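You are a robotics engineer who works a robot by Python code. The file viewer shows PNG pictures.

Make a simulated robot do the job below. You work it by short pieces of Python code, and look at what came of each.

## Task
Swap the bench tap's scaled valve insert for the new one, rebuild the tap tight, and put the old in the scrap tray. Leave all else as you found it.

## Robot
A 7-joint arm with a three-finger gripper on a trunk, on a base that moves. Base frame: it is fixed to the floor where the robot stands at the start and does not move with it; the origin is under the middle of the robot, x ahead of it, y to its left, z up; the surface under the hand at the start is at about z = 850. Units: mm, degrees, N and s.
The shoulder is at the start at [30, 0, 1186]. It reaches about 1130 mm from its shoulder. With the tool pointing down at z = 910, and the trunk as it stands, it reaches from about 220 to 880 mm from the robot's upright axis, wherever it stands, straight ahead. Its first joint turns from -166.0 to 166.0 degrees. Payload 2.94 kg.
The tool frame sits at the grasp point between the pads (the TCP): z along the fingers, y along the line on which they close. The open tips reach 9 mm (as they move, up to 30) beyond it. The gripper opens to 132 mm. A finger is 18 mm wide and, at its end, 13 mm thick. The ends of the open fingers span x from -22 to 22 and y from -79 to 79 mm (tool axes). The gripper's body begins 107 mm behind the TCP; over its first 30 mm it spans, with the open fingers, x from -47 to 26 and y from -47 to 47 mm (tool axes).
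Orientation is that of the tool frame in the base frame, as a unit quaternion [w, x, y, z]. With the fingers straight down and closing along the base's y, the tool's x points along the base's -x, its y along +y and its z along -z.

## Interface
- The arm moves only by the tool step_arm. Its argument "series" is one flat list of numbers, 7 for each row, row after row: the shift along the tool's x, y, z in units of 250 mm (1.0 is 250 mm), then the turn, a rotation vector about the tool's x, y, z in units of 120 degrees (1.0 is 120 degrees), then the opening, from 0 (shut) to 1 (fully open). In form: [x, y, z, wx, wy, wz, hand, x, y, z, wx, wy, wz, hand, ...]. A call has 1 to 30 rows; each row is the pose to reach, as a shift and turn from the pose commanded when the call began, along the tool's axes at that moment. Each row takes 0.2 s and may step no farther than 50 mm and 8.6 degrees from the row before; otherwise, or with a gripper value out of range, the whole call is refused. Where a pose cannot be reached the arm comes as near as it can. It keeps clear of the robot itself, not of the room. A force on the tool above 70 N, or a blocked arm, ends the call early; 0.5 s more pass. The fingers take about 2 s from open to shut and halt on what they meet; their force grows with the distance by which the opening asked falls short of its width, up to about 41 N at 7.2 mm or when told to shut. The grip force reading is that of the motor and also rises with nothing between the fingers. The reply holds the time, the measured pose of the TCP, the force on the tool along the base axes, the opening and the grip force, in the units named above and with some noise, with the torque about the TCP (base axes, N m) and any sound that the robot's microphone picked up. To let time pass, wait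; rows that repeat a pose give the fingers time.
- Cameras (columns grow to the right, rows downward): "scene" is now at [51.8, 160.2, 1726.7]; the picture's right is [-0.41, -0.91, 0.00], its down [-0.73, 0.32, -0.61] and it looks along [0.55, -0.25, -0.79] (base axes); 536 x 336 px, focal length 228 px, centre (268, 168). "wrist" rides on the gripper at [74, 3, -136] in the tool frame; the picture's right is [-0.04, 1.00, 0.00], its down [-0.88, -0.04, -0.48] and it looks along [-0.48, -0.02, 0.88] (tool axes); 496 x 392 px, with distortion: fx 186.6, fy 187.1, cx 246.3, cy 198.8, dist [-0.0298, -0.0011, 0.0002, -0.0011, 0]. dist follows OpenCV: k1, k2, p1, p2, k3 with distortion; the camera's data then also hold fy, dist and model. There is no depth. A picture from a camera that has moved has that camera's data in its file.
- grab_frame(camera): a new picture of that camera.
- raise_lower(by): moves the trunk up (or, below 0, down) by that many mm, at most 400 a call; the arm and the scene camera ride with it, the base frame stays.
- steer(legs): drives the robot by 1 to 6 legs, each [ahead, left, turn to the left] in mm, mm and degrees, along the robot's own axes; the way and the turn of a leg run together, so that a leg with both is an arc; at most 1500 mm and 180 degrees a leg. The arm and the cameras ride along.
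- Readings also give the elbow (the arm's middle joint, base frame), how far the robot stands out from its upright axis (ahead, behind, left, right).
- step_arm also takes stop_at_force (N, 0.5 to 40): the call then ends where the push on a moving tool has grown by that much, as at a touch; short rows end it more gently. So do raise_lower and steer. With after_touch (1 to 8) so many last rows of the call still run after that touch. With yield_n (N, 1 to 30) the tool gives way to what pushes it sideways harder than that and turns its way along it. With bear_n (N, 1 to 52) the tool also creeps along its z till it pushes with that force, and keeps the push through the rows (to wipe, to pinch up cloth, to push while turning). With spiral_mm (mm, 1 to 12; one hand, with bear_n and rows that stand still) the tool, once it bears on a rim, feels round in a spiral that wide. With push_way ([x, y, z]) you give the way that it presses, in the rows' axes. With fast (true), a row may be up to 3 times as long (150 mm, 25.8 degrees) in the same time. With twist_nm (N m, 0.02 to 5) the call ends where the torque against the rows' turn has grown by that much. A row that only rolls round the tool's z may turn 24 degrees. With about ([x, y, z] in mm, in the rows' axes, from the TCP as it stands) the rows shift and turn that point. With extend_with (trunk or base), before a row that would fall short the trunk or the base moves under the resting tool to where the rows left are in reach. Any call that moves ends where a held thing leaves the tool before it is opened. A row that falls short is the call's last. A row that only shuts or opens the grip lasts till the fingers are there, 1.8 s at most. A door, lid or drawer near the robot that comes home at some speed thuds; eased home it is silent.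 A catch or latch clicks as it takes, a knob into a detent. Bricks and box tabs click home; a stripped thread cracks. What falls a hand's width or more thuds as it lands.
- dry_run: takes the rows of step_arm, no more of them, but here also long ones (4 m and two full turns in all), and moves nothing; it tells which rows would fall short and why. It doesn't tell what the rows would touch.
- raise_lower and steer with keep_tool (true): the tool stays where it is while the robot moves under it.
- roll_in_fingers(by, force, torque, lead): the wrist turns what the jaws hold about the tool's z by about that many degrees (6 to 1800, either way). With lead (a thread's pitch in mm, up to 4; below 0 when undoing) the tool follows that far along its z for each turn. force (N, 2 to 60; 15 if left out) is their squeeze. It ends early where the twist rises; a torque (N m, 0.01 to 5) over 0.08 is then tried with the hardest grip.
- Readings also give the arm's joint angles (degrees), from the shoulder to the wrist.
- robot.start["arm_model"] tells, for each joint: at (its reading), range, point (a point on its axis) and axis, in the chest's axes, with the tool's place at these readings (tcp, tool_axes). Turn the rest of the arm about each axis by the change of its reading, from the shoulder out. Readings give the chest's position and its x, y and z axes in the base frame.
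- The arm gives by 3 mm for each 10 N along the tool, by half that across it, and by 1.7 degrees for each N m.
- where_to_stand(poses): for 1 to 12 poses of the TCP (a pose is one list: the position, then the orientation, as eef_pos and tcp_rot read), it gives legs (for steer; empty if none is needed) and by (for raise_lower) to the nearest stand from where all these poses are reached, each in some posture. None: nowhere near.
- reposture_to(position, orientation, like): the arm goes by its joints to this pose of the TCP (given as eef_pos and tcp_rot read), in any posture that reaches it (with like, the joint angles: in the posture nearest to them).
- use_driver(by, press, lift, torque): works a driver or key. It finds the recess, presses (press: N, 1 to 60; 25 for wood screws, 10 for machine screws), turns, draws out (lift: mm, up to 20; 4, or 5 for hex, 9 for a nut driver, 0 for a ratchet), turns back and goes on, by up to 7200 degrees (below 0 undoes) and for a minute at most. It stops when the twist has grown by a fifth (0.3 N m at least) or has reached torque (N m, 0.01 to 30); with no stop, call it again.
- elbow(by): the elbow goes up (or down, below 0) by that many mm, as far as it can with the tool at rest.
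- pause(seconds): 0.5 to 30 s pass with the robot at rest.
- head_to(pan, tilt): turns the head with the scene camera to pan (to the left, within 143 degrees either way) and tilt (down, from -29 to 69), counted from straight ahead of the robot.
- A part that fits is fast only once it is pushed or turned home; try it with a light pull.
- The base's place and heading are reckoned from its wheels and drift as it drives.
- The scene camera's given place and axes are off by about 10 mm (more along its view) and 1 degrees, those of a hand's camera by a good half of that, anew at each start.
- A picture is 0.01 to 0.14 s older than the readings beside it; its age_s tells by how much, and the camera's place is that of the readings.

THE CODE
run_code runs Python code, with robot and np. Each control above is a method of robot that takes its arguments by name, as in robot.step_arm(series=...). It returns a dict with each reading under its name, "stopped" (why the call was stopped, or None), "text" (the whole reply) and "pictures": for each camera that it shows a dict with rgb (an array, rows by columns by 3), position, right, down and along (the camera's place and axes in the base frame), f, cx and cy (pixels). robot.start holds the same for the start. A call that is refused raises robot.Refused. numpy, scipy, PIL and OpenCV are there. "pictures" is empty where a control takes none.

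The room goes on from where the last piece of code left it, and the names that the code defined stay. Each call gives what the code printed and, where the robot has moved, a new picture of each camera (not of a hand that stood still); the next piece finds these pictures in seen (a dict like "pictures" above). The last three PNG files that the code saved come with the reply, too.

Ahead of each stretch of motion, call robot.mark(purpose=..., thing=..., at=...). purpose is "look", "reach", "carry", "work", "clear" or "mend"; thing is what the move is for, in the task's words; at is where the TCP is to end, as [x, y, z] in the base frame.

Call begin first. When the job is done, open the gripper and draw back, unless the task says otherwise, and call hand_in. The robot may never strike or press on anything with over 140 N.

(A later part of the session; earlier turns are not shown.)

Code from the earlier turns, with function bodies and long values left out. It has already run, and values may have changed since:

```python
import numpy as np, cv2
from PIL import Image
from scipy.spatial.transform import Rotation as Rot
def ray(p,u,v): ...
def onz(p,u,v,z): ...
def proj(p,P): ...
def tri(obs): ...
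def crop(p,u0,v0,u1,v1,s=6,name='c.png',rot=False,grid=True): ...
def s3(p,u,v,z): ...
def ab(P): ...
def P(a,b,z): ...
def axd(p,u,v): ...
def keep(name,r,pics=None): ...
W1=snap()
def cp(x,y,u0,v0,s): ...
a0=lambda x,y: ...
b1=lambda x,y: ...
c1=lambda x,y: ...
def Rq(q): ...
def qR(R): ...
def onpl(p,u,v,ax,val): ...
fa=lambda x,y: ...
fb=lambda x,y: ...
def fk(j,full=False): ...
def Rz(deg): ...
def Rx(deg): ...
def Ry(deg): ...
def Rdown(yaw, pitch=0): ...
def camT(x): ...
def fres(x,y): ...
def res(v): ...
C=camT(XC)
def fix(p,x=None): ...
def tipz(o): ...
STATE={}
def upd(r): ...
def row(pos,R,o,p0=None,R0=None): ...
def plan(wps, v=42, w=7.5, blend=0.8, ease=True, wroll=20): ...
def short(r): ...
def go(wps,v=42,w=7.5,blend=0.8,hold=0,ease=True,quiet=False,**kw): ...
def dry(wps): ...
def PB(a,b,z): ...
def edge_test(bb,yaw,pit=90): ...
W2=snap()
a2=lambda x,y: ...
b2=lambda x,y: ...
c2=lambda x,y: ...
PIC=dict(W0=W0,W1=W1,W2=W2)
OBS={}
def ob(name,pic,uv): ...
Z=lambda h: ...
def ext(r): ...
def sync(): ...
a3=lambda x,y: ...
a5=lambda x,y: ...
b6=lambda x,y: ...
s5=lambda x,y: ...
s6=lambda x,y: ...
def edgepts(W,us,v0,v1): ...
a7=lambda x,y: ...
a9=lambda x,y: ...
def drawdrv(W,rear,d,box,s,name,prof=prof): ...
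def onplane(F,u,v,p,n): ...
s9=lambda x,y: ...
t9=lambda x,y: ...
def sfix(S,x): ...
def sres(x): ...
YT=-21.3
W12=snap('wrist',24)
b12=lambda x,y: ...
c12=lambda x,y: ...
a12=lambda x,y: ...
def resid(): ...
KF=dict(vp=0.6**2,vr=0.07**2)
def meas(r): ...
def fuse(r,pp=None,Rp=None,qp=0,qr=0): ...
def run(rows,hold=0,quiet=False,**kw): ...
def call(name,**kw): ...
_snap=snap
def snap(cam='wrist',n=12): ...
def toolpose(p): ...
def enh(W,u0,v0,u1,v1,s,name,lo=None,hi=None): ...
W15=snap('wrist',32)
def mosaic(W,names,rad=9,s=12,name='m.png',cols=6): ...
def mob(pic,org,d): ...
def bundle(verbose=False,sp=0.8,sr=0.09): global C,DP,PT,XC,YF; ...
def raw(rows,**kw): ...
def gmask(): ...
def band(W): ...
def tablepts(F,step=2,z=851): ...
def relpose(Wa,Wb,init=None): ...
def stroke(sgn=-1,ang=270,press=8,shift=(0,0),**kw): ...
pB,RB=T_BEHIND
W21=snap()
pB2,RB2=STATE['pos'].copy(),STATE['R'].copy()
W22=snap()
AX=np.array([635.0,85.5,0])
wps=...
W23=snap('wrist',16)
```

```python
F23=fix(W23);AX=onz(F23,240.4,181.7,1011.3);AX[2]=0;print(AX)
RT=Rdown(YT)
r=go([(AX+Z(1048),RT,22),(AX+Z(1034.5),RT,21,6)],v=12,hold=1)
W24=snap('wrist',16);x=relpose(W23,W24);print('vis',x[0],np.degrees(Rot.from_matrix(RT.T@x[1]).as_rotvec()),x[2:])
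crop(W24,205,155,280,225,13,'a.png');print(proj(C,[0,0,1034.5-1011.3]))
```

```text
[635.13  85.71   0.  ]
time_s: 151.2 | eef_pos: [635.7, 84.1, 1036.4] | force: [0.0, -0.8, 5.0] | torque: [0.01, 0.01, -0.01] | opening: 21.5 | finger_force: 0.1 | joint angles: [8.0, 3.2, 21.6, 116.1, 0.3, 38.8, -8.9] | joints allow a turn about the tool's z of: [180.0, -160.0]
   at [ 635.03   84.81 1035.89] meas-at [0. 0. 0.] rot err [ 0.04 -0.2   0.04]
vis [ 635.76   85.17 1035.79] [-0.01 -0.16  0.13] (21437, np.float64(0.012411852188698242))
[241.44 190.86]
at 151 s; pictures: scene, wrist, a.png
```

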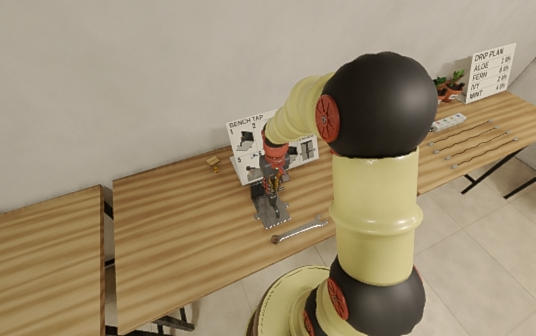

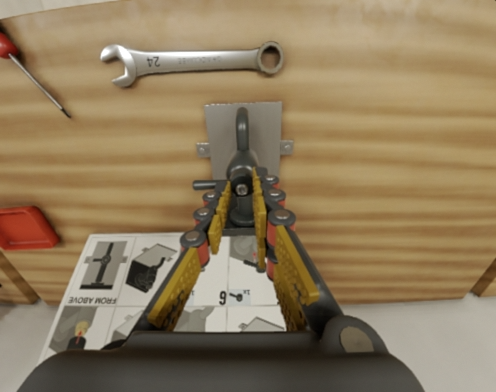

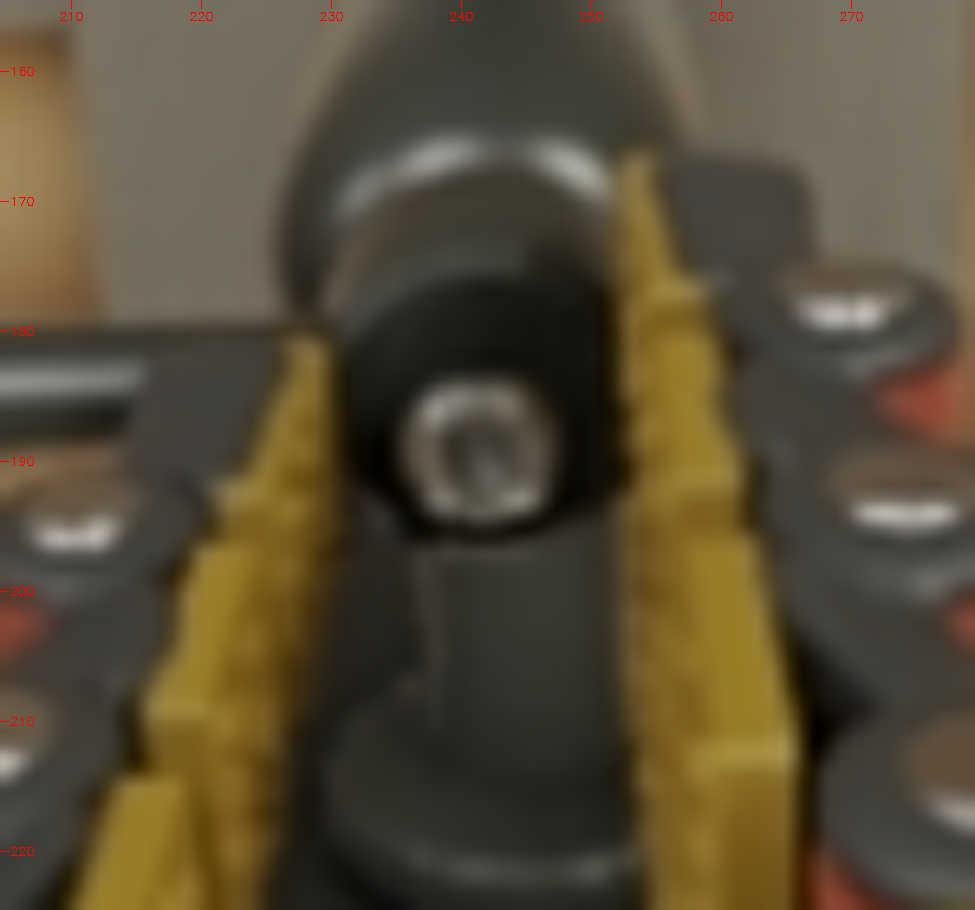

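```python
robot.mark(purpose='work',thing='handle screw',at=list(AX+Z(1038)))
r=raw([[0.5,0,-1.5,0,0,0,16],[0.5,0,-1.5,0,0,0,6]],)
r=raw([[0,0,0,0,0,0,6]]*2)
W25=snap('wrist',16);crop(W25,205,155,280,225,13,'a.png')
```

```text
time_s: 152.6 | eef_pos: [635.7, 84.8, 1034.4] | force: [-1.7, 2.0, -0.3] | torque: [0.03, 0.01, -0.01] | opening: 10.2 | finger_force: 24.8 | joint angles: [8.0, 3.3, 21.7, 116.0, 0.2, 39.0, -8.8] | joints allow a turn about the tool's z of: [180.0, -160.0]
   at [ 635.6   85.4 1034.1] yaw -21.4 lean [-0.1   0.02]
time_s: 153.0 | eef_pos: [635.7, 84.8, 1034.4] | force: [-1.0, 2.0, 0.1] | mean force: [-0.95, 2.25, 0.18] | torque: [0.03, 0.06, 0.0] | opening: 10.2 | finger_force: 25.1 | joint angles: [8.0, 3.3, 21.7, 116.0, 0.2, 39.0, -8.8] | joints allow a turn about the tool's z of: [180.0, -160.0]
   at [ 635.6   85.4 1034.1] yaw -21.4 lean [-0.1   0.02]
at 153 s; pictures: scene, wrist, a.png
```

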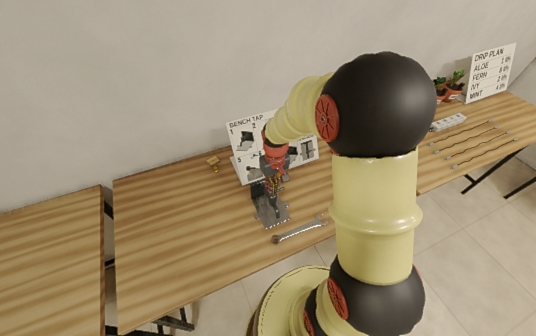

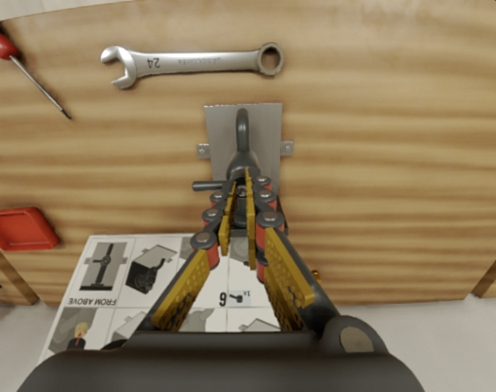

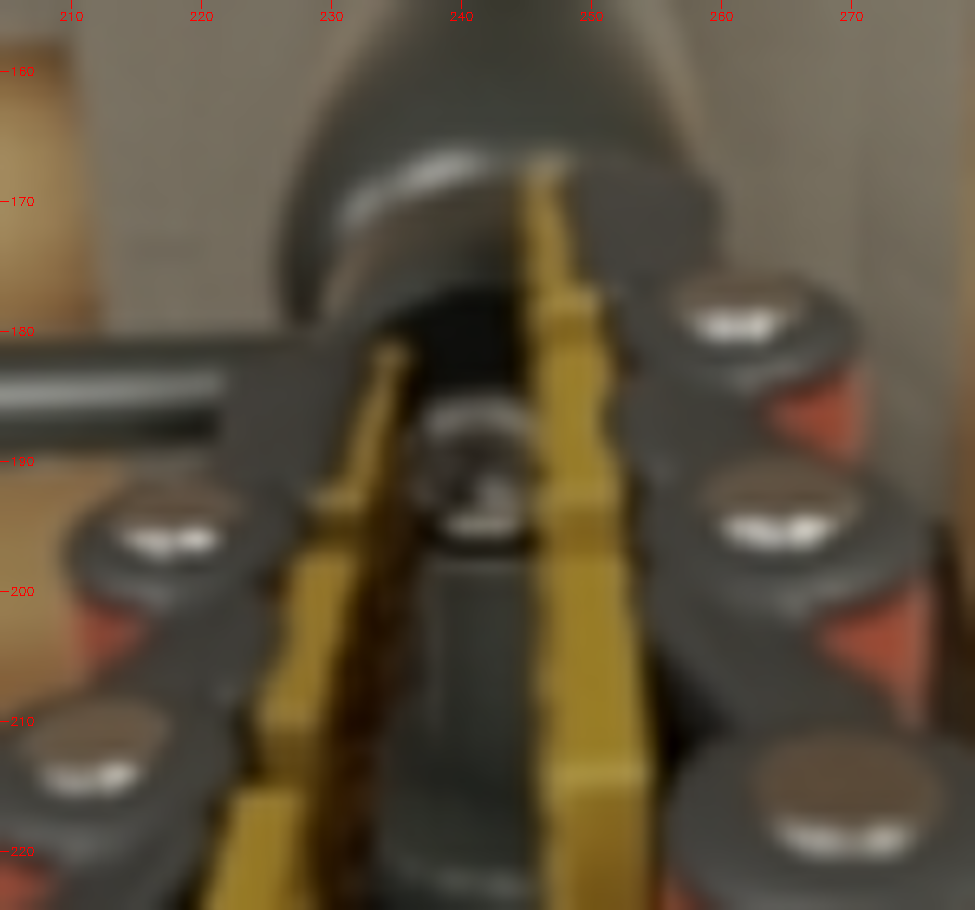

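```python
r=raw([[0,0.3,-k,0,0,0,6] for k in (1,2,3,4)],stop_at_force=4)
W26=snap('wrist',16);crop(W26,205,155,280,225,13,'a.png');x=relpose(W23,W26);print('vis',x[0]);x=relpose(W23,W25);print('vis before',x[0])
```

```text
time_s: 154.2 | eef_pos: [635.7, 84.8, 1034.4] | force: [0.8, 0.7, 0.6] | torque: [0.01, -0.06, 0.0] | opening: 10.2 | finger_force: 24.3 | joint angles: [8.0, 3.1, 21.7, 116.2, 0.2, 38.8, -8.8] | joints allow a turn about the tool's z of: [180.0, -160.0] | stopped in row 3: the force on the tool changed by as much as was asked; the commanded pose now lies on the row's line, as far along as the tool got
   at [ 635.5   85.4 1034.1] yaw -21.4 lean [ 0.   -0.02]
vis [ 635.07   85.44 1034.91]
vis before [ 635.11   85.43 1034.9 ]
at 154 s; pictures: scene, wrist, a.png
```

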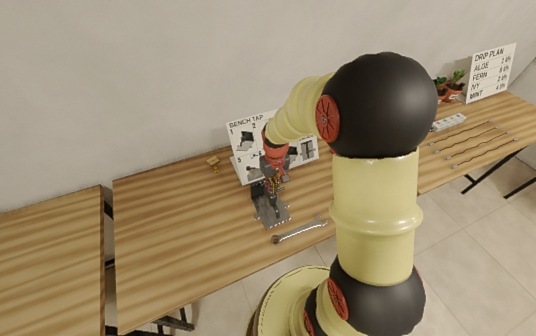

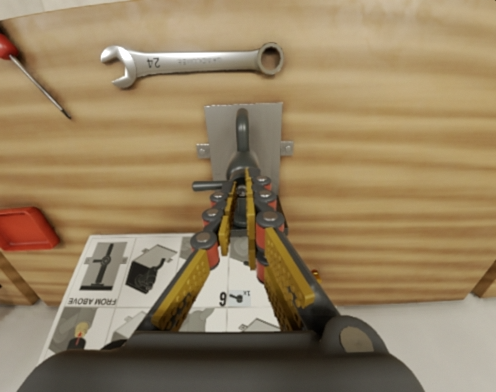

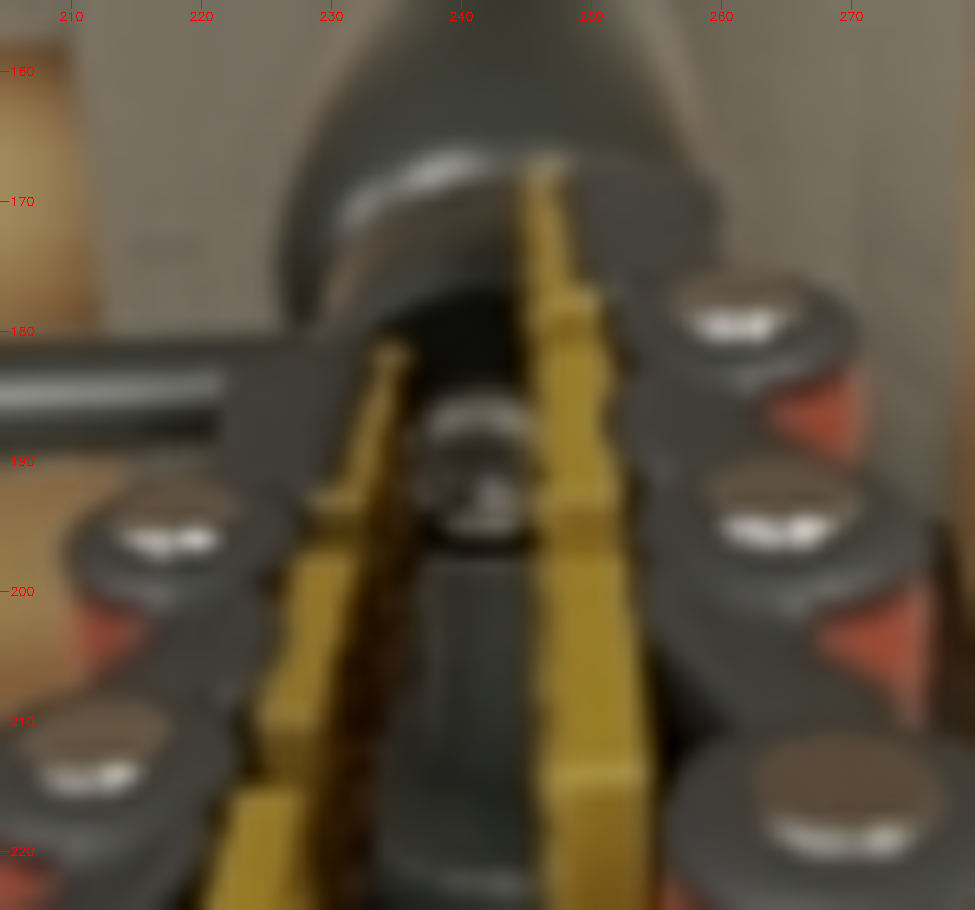

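```python
r=raw([[0,0,-0.9,0,0,0,6]])
r=call('roll_in_fingers',by=-1440,force=15,lead=-1.0)
W27=snap('wrist',16);crop(W27,205,155,280,225,13,'a.png');x=relpose(W23,W27);print('vis',x[0],x[2:])
```

```text
time_s: 154.4 | eef_pos: [635.6, 84.9, 1034.4] | force: [-0.1, -0.5, 0.0] | torque: [0.01, 0.04, -0.01] | opening: 10.2 | finger_force: 25.3 | joint angles: [8.0, 3.1, 21.7, 116.2, 0.2, 38.8, -8.8] | joints allow a turn about the tool's z of: [180.0, -160.0]
   at [ 635.8   85.3 1034.4] yaw -21.4 lean [-0.01  0.01]
time_s: 186.7 | eef_pos: [634.6, 86.1, 1040.9] | force: [0.7, -0.6, 0.0] | torque: [0.0, -0.01, -0.03] | opening: 8.1 | finger_force: 40.9 | joint angles: [7.9, -0.6, 27.2, 112.5, 0.3, 41.1, -148.9] | fingers rolled: -500.0 | strokes: 4 | stopped: it has come off its thread and is still held
   at [ 635.79   86.28 1040.83]
vis [ 634.91   86.2  1040.98] (10314, np.float64(0.06754996190150434))
at 187 s; pictures: scene, wrist, a.png
```

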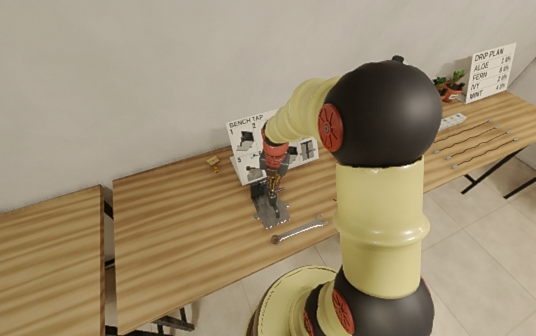

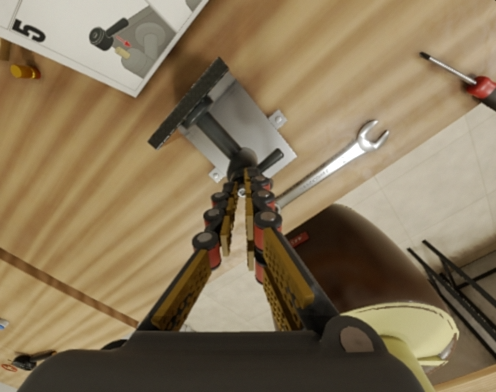

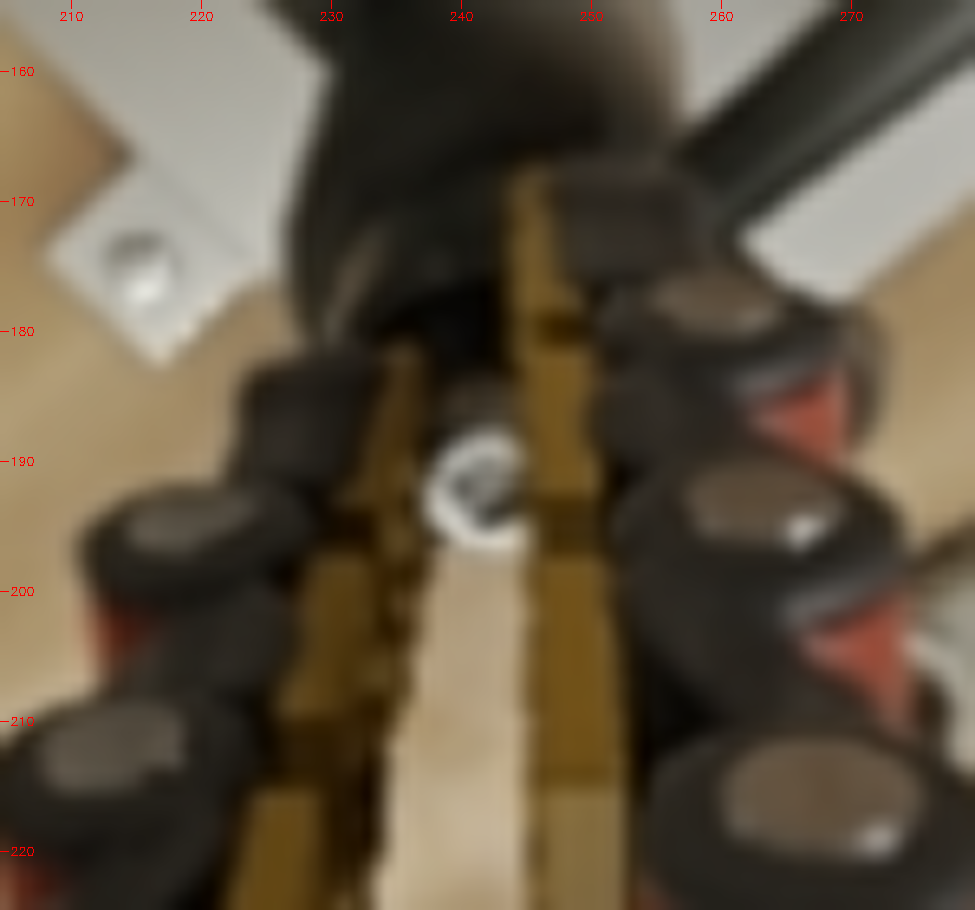

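```python
P3=np.array([PT[n] for n in('sh0','shx','sha','shb','shc','sh5','sh6','sh1x')]);cS=P3.mean(0);nS=np.linalg.svd(P3-cS)[2][2];print(ab(nS),(P3-cS)@nS)
F12=fix(W12);print('top left',ab(onplane(F12,*c12(1175,768),cS,nS)),'top right',ab(onplane(F12,*c12(42,757),cS,nS)))
F2=fix(W2);print('bottom left',ab(onplane(F2,*b2(790,1108),cS,nS)),ab(onz(F2,*b2(790,1108),851)))
print('back foot',ab(onz(fix(W1),*c1(142,885),850)))
print('bench back',[ab(onz(F2,u,v,850)).round(0) for u,v in[(160,304.5),(230,310),(295,315)]])
print('hole',ab(PT['bhole']),'new',ab(PT['newtop']))
crop(W15,300,60,496,260,5,'a.png')
crop(seen['scene'],220,60,330,200,8,'b.png')
```

```text
[-0.87 -0.02  0.49] [ 0.13  0.52 -1.1   0.45  0.15 -0.26 -0.14  0.25]
top left [ 869.56  405.43 1112.21] top right [ 880.77   -8.98 1113.23]
bottom left [721.89 405.32 851.43] [722.12 405.06 851.  ]
back foot [911.88 409.91 850.  ]
bench back [array([995., 427., 850.]), array([986., 573., 850.]), array([980., 713., 850.])]
hole [914.57 492.25 859.84] new [850.59 493.68 875.69]
at 187 s; pictures: a.png, b.png
```

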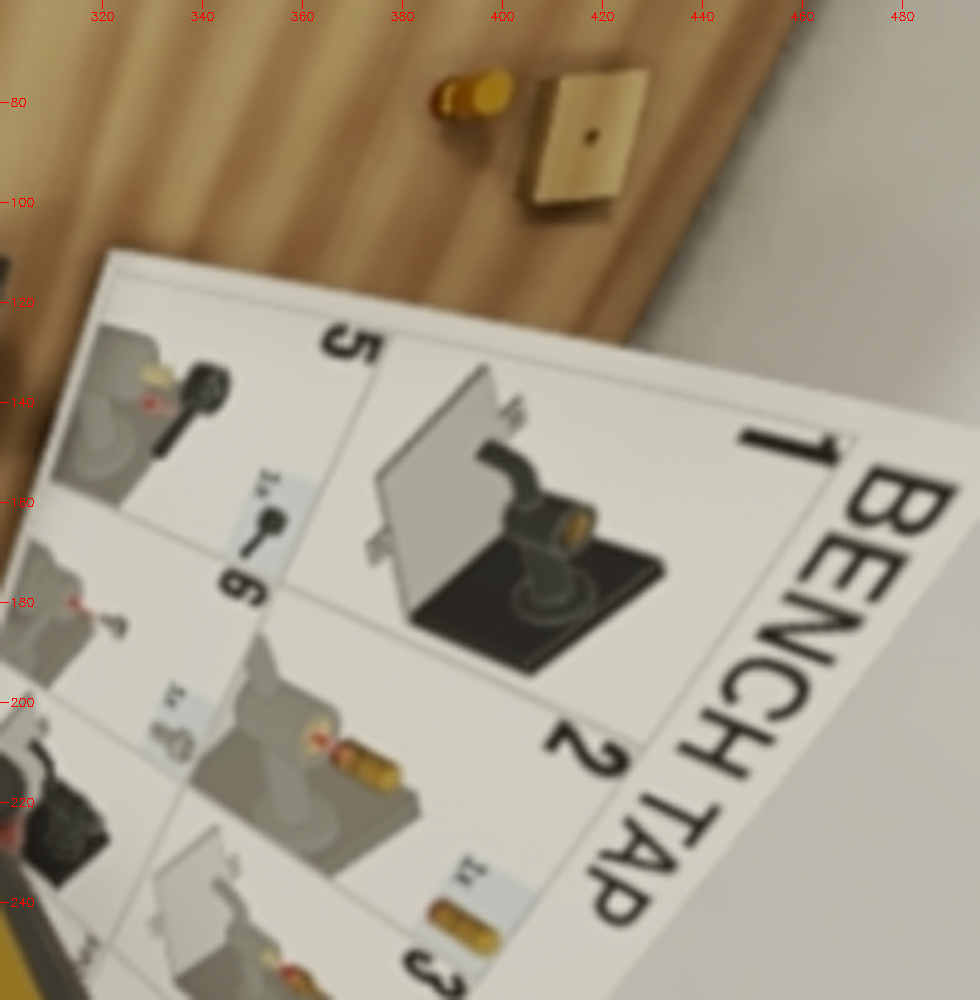

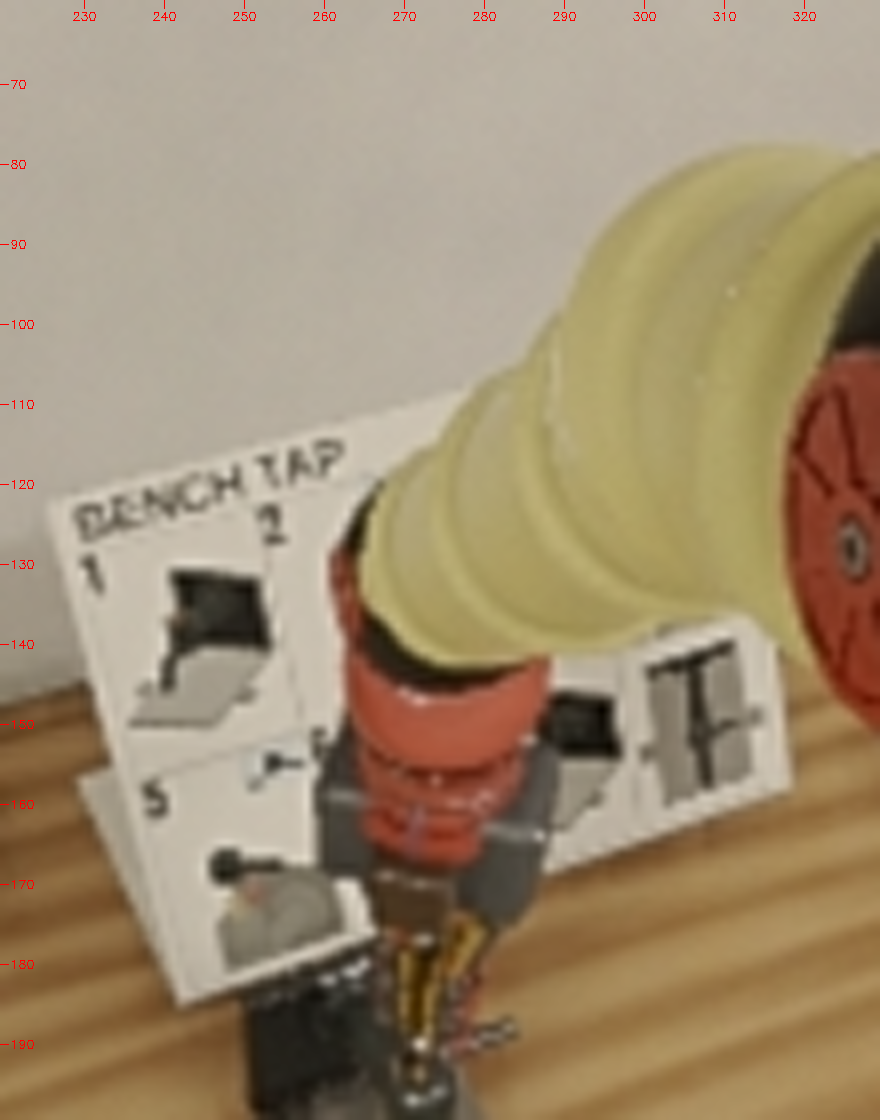

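```python
BH=PT['bhole'].copy();BH[2]=0
robot.mark(purpose='carry',thing='handle screw',at=list(BH+Z(890)))
p=STATE['pos'].copy();Rn=STATE['R'].copy();STATE['cmd_open']=0
wps=[(p+Z(20),Rn,0,7),(p+Z(38),Rdown(100)),(PB(620,480,1060),Rdown(40)),(PB(780,510,990),Rdown(-10)),(BH+Z(945),Rdown(YT)),(BH+Z(922),Rdown(YT),0,15)]
rows=plan(wps,w=8);dry([(a,b,0) for a,b,c in rows[::2]+rows[-1:]]+[(BH+Z(885),RT,0)])
print([tuple(ab(a+R@np.array([85,0,-136])).round(0)) for a,R,o in rows[::3]])
```

```text
every row is in reach
[(np.float64(619.0), np.float64(275.0), np.float64(1179.0)), (np.float64(616.0), np.float64(272.0), np.float64(1198.0)), (np.float64(597.0), np.float64(269.0), np.float64(1213.0)), (np.float64(590.0), np.float64(320.0), np.float64(1205.0)), (np.float64(583.0), np.float64(385.0), np.float64(1198.0)), (np.float64(617.0), np.float64(430.0), np.float64(1171.0)), (np.float64(673.0), np.float64(473.0), np.float64(1138.0)), (np.float64(767.0), np.float64(490.0), np.float64(1102.0)), (np.float64(830.0), np.float64(490.0), np.float64(1063.0))]
at 187 s; pictures: scene, wrist
```

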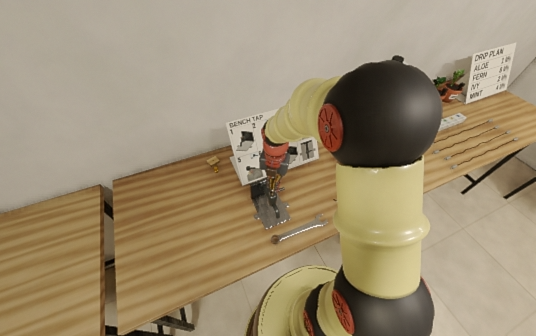

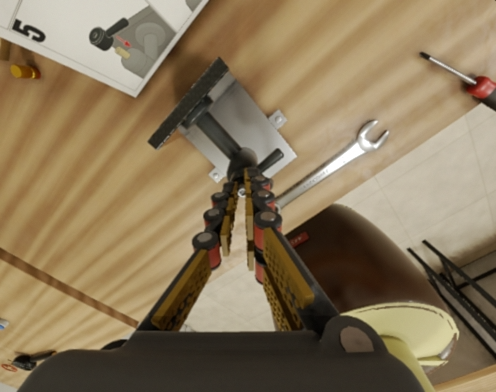

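```python
r=run(rows,hold=1)
W28=snap('wrist',16);PIC['W28']=W28;crop(W28,205,120,280,215,11,'a.png');print(proj(fix(W28),PT['bhole']))
crop(seen['scene'],180,80,290,200,8,'b.png')
```

```text
time_s: 192.4 | eef_pos: [1036.3, 94.3, 921.8] | force: [0.3, -1.0, 0.1] | torque: [0.01, -0.02, -0.01] | opening: 8.1 | finger_force: 41.3 | joint angles: [-7.0, 58.5, 10.7, 48.1, 0.2, 62.3, 6.2] | joints allow a turn about the tool's z of: [160.0, -170.0]
   at [1035.81   94.36  921.62] meas-at [ 0. -0. -0.] rot err [ 0.03  0.02 -0.06]
[243.26 174.03]
at 192 s; pictures: scene, wrist, a.png, b.png
```

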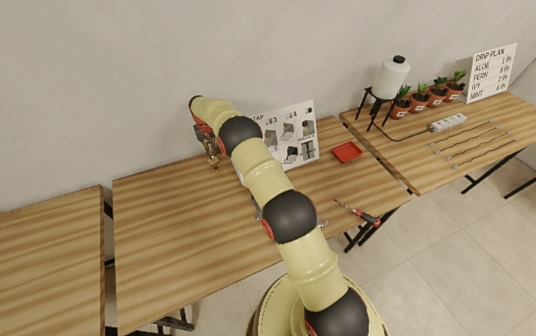

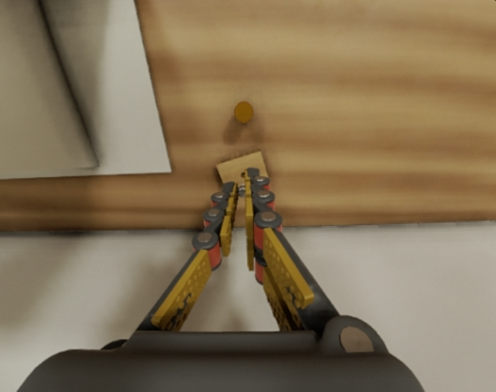

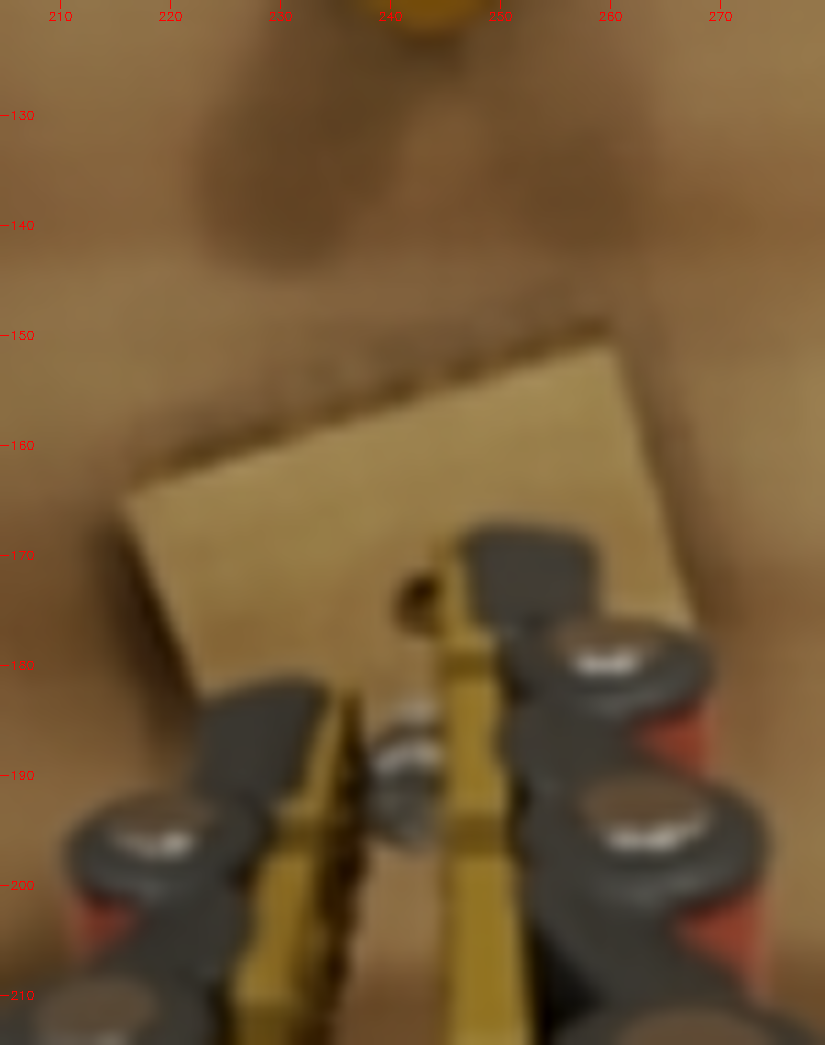

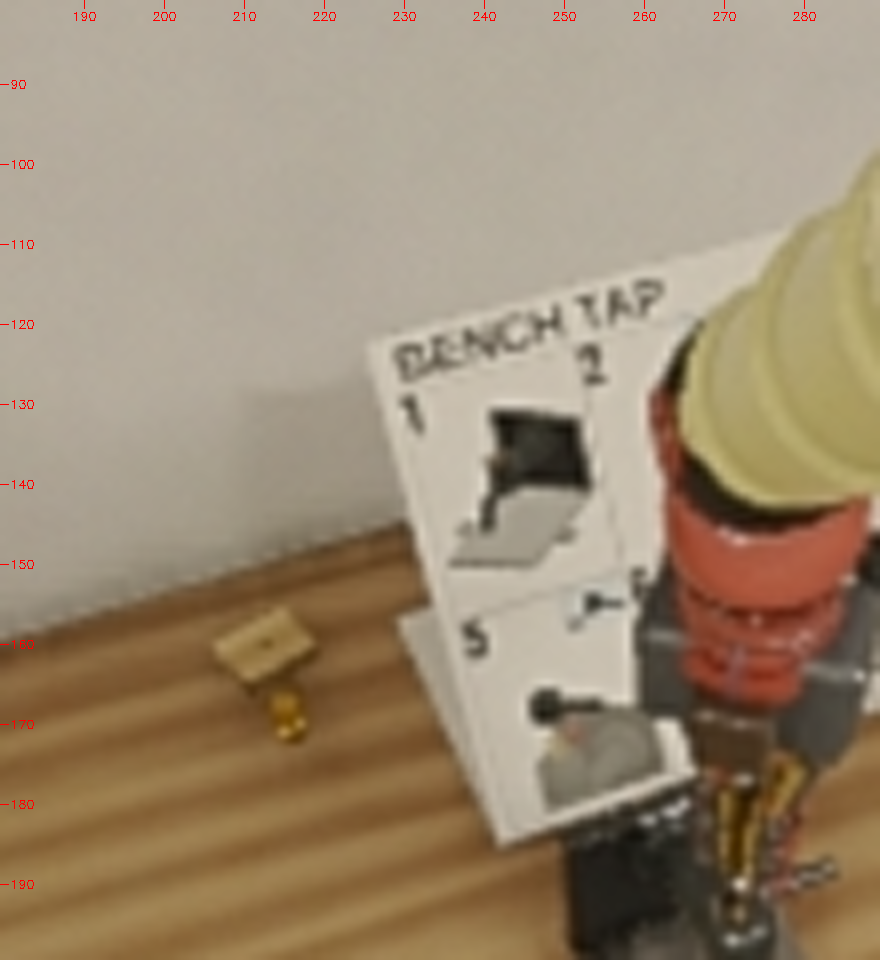

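```python
W28=snap('wrist',40);PIC['W28']=W28
m28=lambda x,y:cp(x,y,205,120,11)
ob('b4','W28',m28(121,498));ob('b3','W28',m28(615,342));ob('bhole','W28',(243.2,174.6));ob('newtop','W28',(243.5,111.7))
s=bundle()
for n in('bhole','b1','b2','b3','b4','newtop'):print(n,PT[n])
print(DP['W28'])
def circ(c,F,center,r,axis,box,s,col=(0,255,255)):
    axis=np.array(axis,float);e1=np.cross(axis,[0.3,1,0.1]);e1/=np.linalg.norm(e1);e2=np.cross(axis,e1);an=np.linspace(0,2*np.pi,48)[:,None]
    uv=proj(F,np.array(center)+r*(np.cos(an)*e1+np.sin(an)*e2));cv2.polylines(c,[np.round(((uv-box[:2]+.5)*s-.5)*8).astype(np.int32)],True,col,1,cv2.LINE_AA,3)
box=(230,166,256,202);c=enh(W28,*box,28,'a.png').copy();c2_=c.copy()
for z,rr in((20,4.5),(21.5,5.6),(24.5,5.6),(35.5,2.8)): circ(c,C,[0,0.9,z],rr,[0,0,1],box,28)
Image.fromarray(np.hstack([c2_,c])).save('a.png')
crop(W28,225,95,262,130,20,'b.png')
```

```text
cam [ 0.08  5.33  4.56  0.43 -0.45 -0.87] [0.18 0.22 1.11 0.07 0.07 0.06] fing [ 16.46  12.67   8.31 -16.59 -23.56 -42.48 -49.43 -68.15] rms 0.7261074554974507 fingrms 0.6489187624549654
bhole [1034.87   95.43  859.24]
b1 [1052.36   67.88  859.  ]
b2 [1056.22  118.9   860.25]
b3 [1018.1   122.47  857.91]
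b4 [1013.28   71.78  857.53]
newtop [976.41 121.77 875.14]
[-0.12  0.06  0.02  0.    0.   -0.  ]
at 192 s; pictures: a.png, b.png
```

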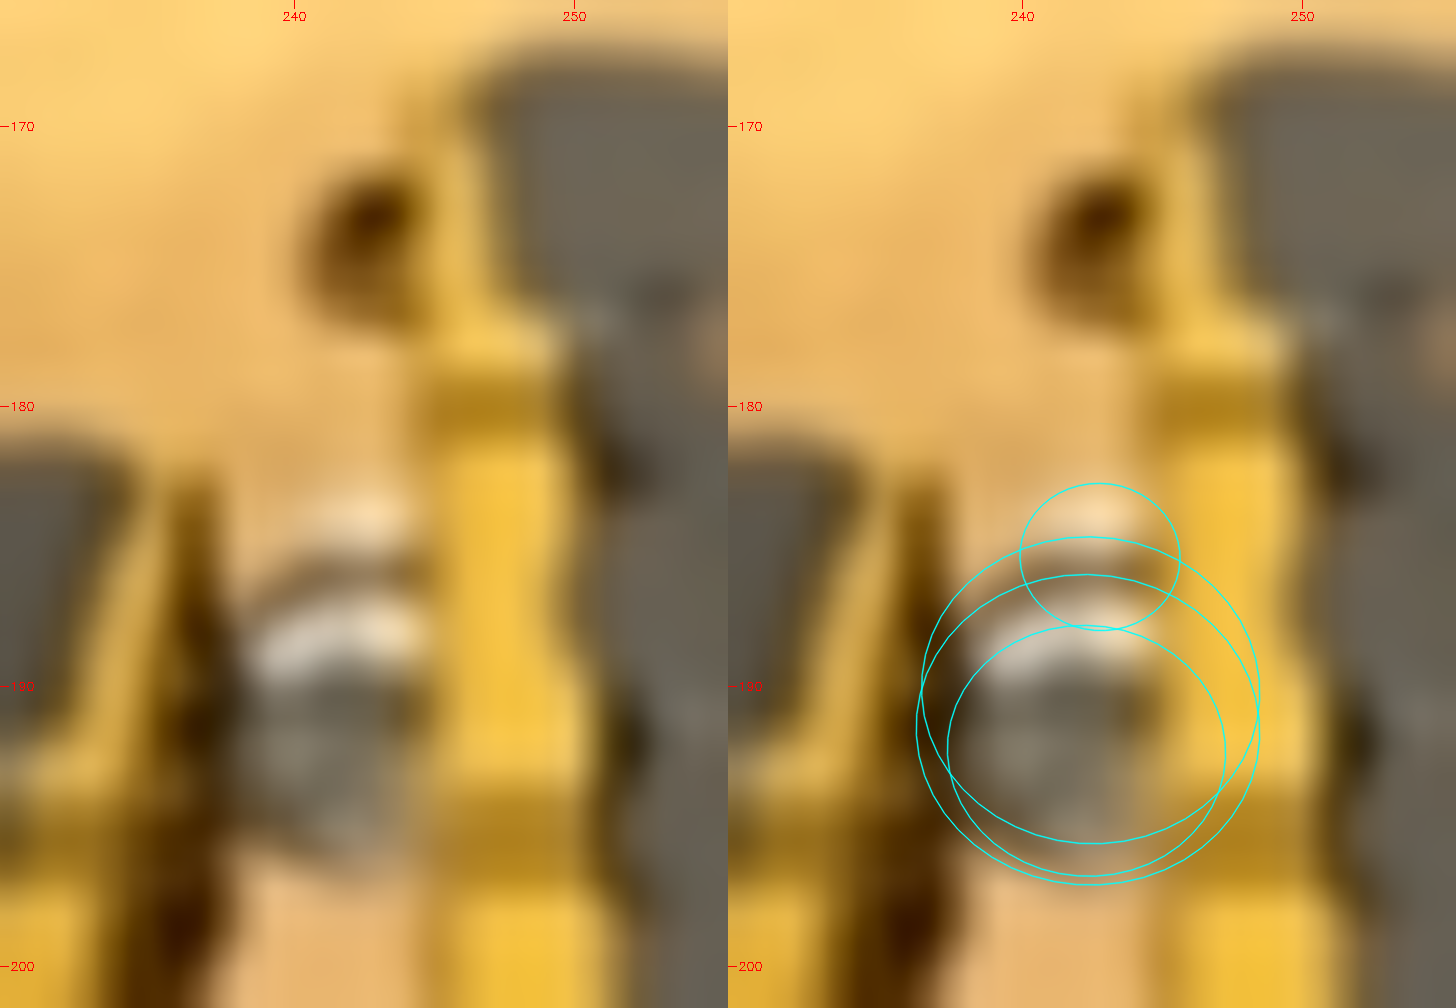

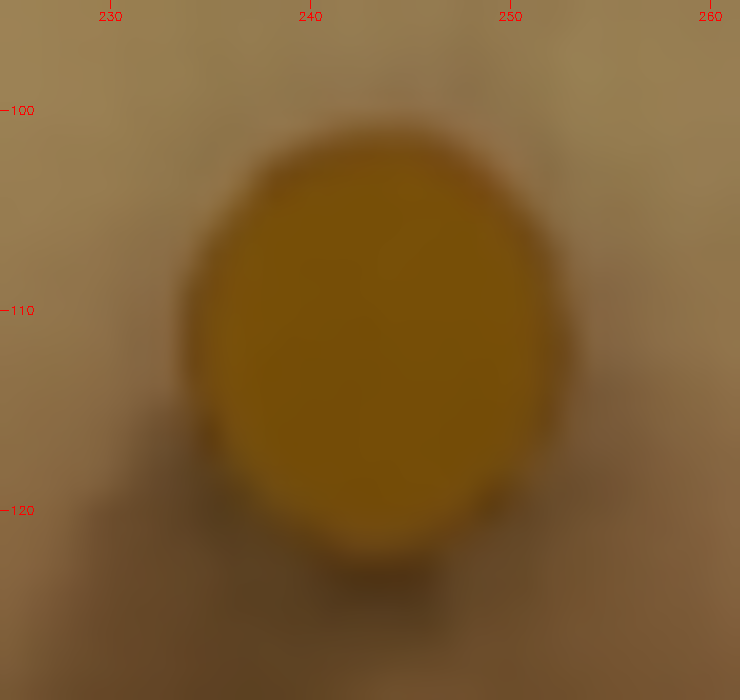

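```python
F28=fix(W28);H=onz(F28,243.2,174.6,859.5);print(H)
cb={n:onz(F28,*OBS[n]['W28'],859.5) for n in('b3','b4')}
SCR=np.array([0,0.9,35.5])
tg=H+Z(4)-RT@SCR
r=go([(tg+Z(5),RT),(tg,RT,0,6)],v=12,hold=1)
W29=snap('wrist',24);F29=fix(W29);box=(205,150,280,215);c=enh(W29,*box,14,'a.png').copy()
circ(c,F29,H,3.2,[0,0,1],box,14,(255,0,0));circ(c,C,SCR,2.8,[0,0,1],box,14)
for n in cb: circ(c,F29,cb[n],0.5,[0,0,1],box,14,(255,0,0))
Image.fromarray(c).save('a.png');x=relpose(W28,W29);print('vis',x[0]-tg,x[2:])
```

```text
[1034.88   95.39  859.5 ]
time_s: 194.4 | eef_pos: [1031.6, 94.3, 899.6] | force: [-0.7, 0.1, -0.2] | torque: [0.01, 0.01, 0.02] | opening: 8.1 | finger_force: 40.7 | joint angles: [-6.9, 59.2, 11.6, 48.4, 0.2, 60.3, 6.1] | joints allow a turn about the tool's z of: [160.0, -170.0]
   at [1033.07   94.68  899.26] meas-at [-1.3  0.1  0.2] rot err [-0.    0.03 -0.02]
vis [-1.8   0.41  0.29] (17733, np.float64(0.007927894791083238))
at 194 s; pictures: scene, wrist, a.png
```

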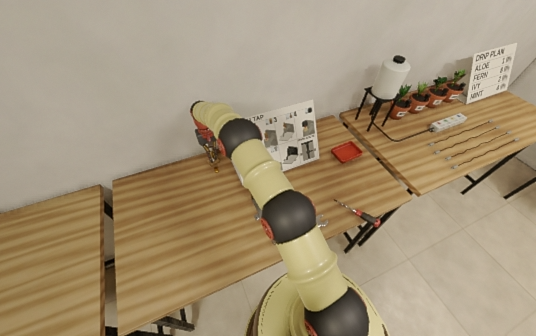

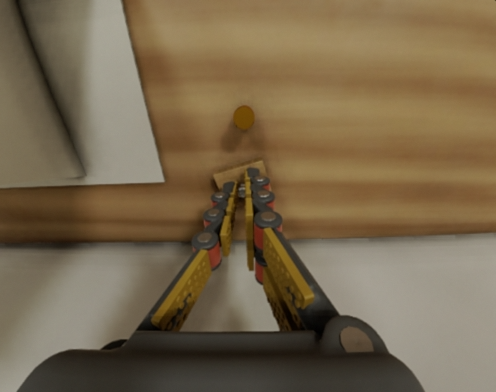

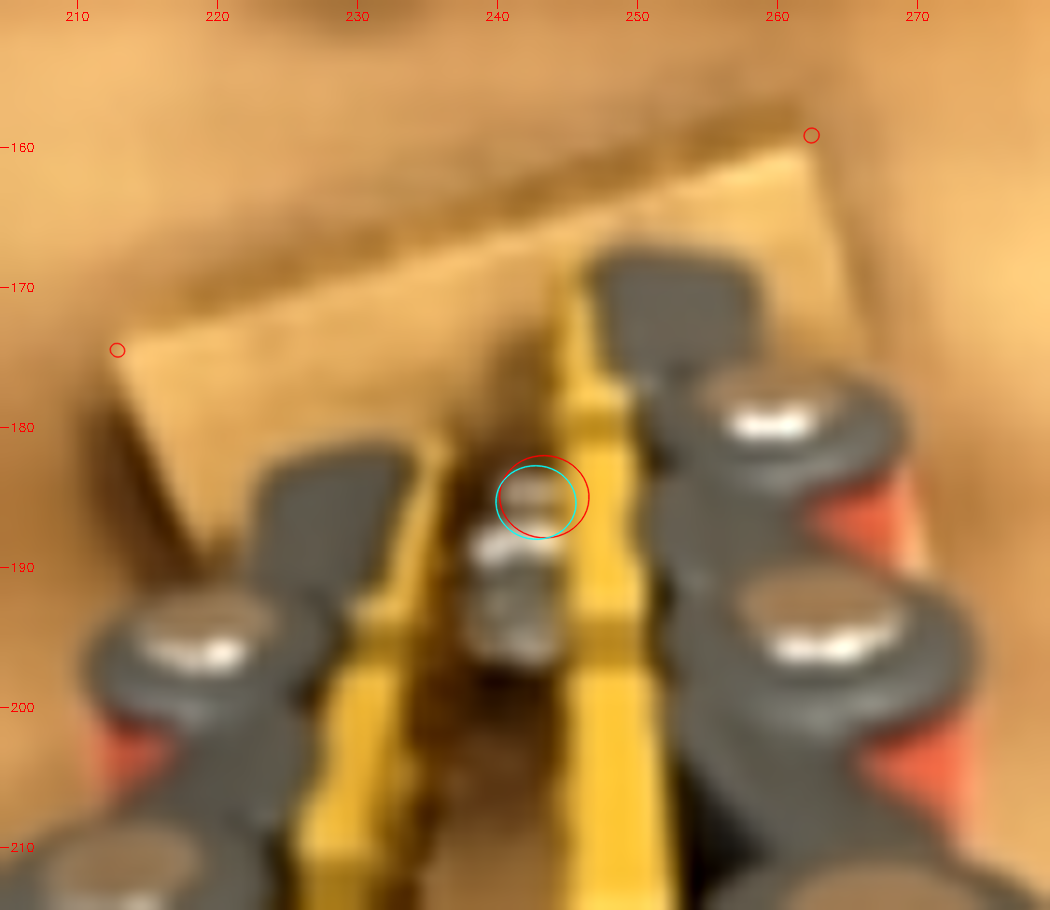

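```python
def setvis(Wref,W,show=True):
    x=relpose(Wref,W);W['tool']=(x[0],x[1]);STATE['pos'],STATE['R']=x[0].copy(),x[1].copy();KF.update(vp=0.3**2,vr=0.05**2)
    if show: print('   vis',x[0].round(2),'n',x[2],'res',round(x[3],4))
    return x
setvis(W28,W29)
r=run([(tg-Z(1),RT,0),(tg-Z(2),RT,0),(tg-Z(2),RT,0)])
W30=snap('wrist',12);setvis(W28,W30);print(STATE['pos']+STATE['R']@SCR-H)
```

```text
vis [1032.76   94.96  899.29] n 17733 res 0.0079
time_s: 195.1 | eef_pos: [1034.8, 94.6, 897.9] | force: [0.1, -0.2, -0.4] | torque: [-0.02, 0.01, -0.02] | opening: 8.1 | finger_force: 40.8 | joint angles: [-7.0, 59.8, 11.4, 47.7, 0.1, 60.6, 6.1] | joints allow a turn about the tool's z of: [160.0, -170.0]
   at [1034.46   94.66  897.12] meas-at [-0.4  0.5  0.6] rot err [-0.01  0.   -0.02]
   vis [1034.93   94.76  897.96] n 17289 res 0.0082
[0.38 0.25 2.96]
at 195 s; pictures: scene, wrist
```

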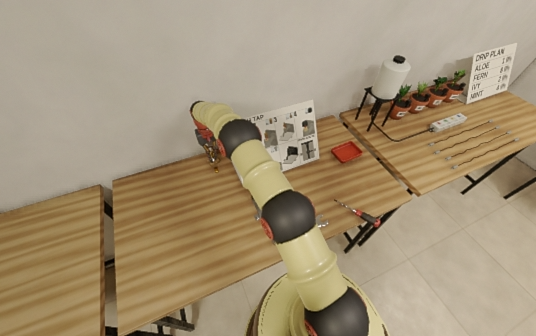

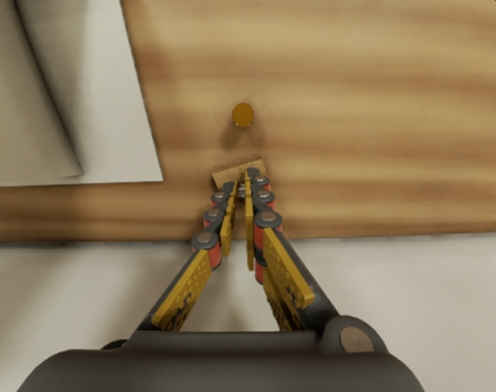

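```python
r=go([(tg-Z(15),RT)],v=1.5,ease=False,blend=0,stop_at_force=3)
W31=snap('wrist',12);setvis(W28,W31);print(STATE['pos']+STATE['R']@SCR-H);enh(W31,205,150,280,215,14,'a.png');
```

```text
time_s: 197.2 | eef_pos: [1033.2, 94.0, 891.3] | force: [0.3, 0.0, 1.0] | torque: [-0.05, 0.0, 0.02] | opening: 8.1 | finger_force: 40.8 | joint angles: [-6.9, 60.2, 11.5, 47.6, 0.1, 60.2, 6.6] | joints allow a turn about the tool's z of: [160.0, -180.0] | stopped in row 8: the force on the tool changed by as much as was asked; the commanded pose now lies on the row's line, as far along as the tool got
   at [1034.58   94.53  891.09] meas-at [-0.7 -0.5  0. ] rot err [0.04 0.04 0.16]
   vis [1034.16   93.83  891.47] n 16598 res 0.0085
[-0.4  -0.71 -3.53]
at 197 s; pictures: scene, wrist, a.png
```

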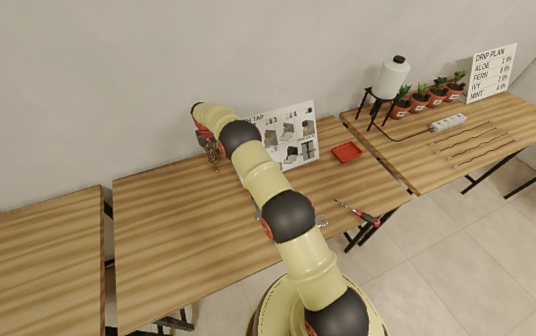

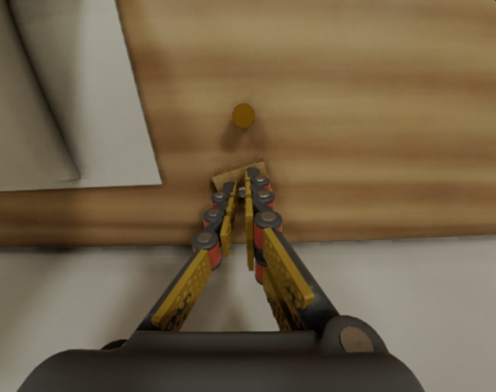

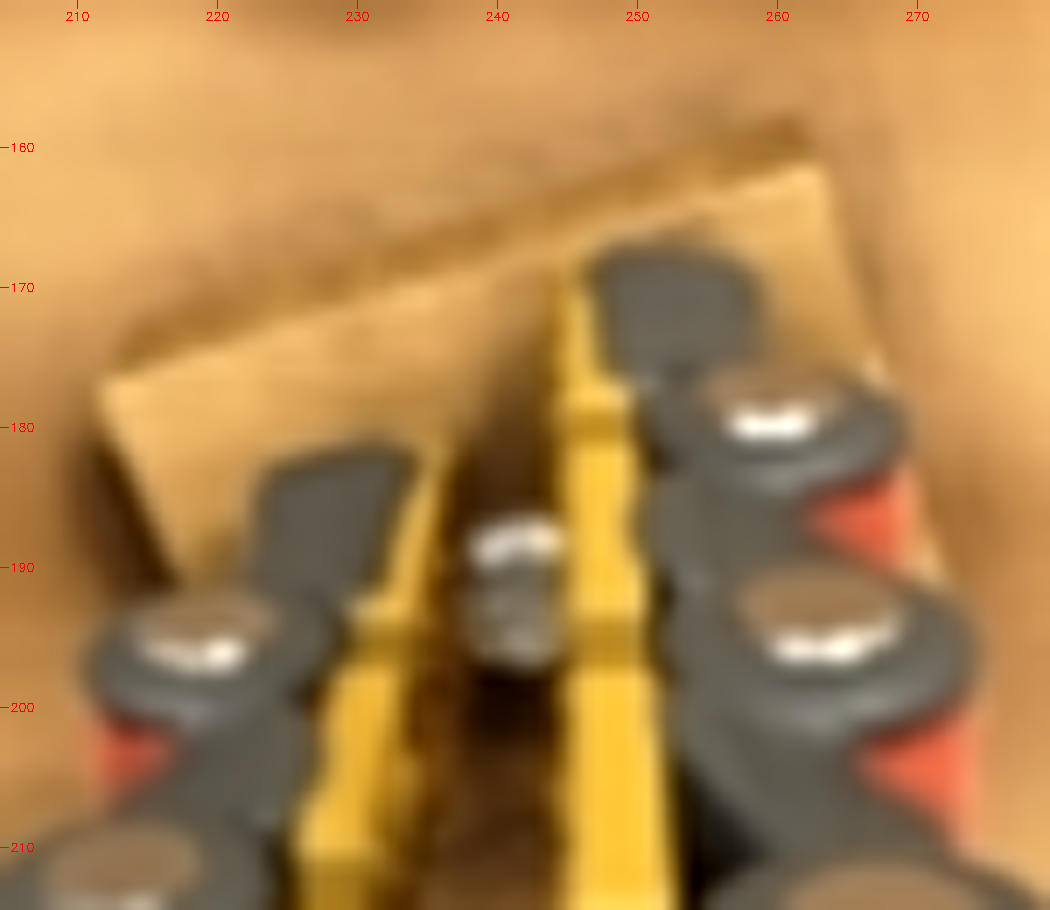

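```python
W31=dict(W31,**{k:v for k,v in _snap('wrist',40).items() if k in('rgb','f32')})
Image.fromarray(np.hstack([enh(w,232,172,252,204,20,'a.png',0,110) for w in (W29,W30,W31)])).save('a.png')
for w in(W28,W29,W30,W31): print(w['f32'][178:190,241:244].mean(1)[:,2].round(0))
F31=fix(W31);k31=lambda x,y:cp(x,y,205,150,14)
print(tri([(F28,*OBS['b4']['W28']),(F31,*k31(97,384))]),tri([(F28,*OBS['b3']['W28']),(F31,*k31(822,162))]))
for z in(856,858,860,862): print(z,onz(F31,*k31(97,384),z),onz(F31,*k31(124,335),850),onz(F31,*k31(822,162),z),onz(F31,*k31(803,116),850))
```

```text
[ 63.  63.  61.  62.  66.  78.  94.  78.  51.  75. 104.  83.]
[ 22.  20.  16.  15.  13.  26.  57.  64.  46.  72. 102.  80.]
[ 19.  17.  14.  12.   8.  25.  60.  64.  44.  73. 103.  82.]
[ 17.  15.  12.  11.  10.   8.   7.   8.  25.  69. 102.  81.]
(array([1011.05,   75.09,  868.62]), array([0., 0.])) (array([1013.81,  122.85,  875.51]), array([0.1, 0.1]))
856 [1014.5    70.69  856.  ] [1013.66   72.1   850.  ] [1019.72  121.86  856.  ] [1018.09  121.58  850.  ]
858 [1013.95   71.38  858.  ] [1013.66   72.1   850.  ] [1019.12  121.95  858.  ] [1018.09  121.58  850.  ]
860 [1013.41   72.08  860.  ] [1013.66   72.1   850.  ] [1018.51  122.04  860.  ] [1018.09  121.58  850.  ]
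862 [1012.86   72.78  862.  ] [1013.66   72.1   850.  ] [1017.9   122.13  862.  ] [1018.09  121.58  850.  ]
at 197 s; pictures: a.png
```

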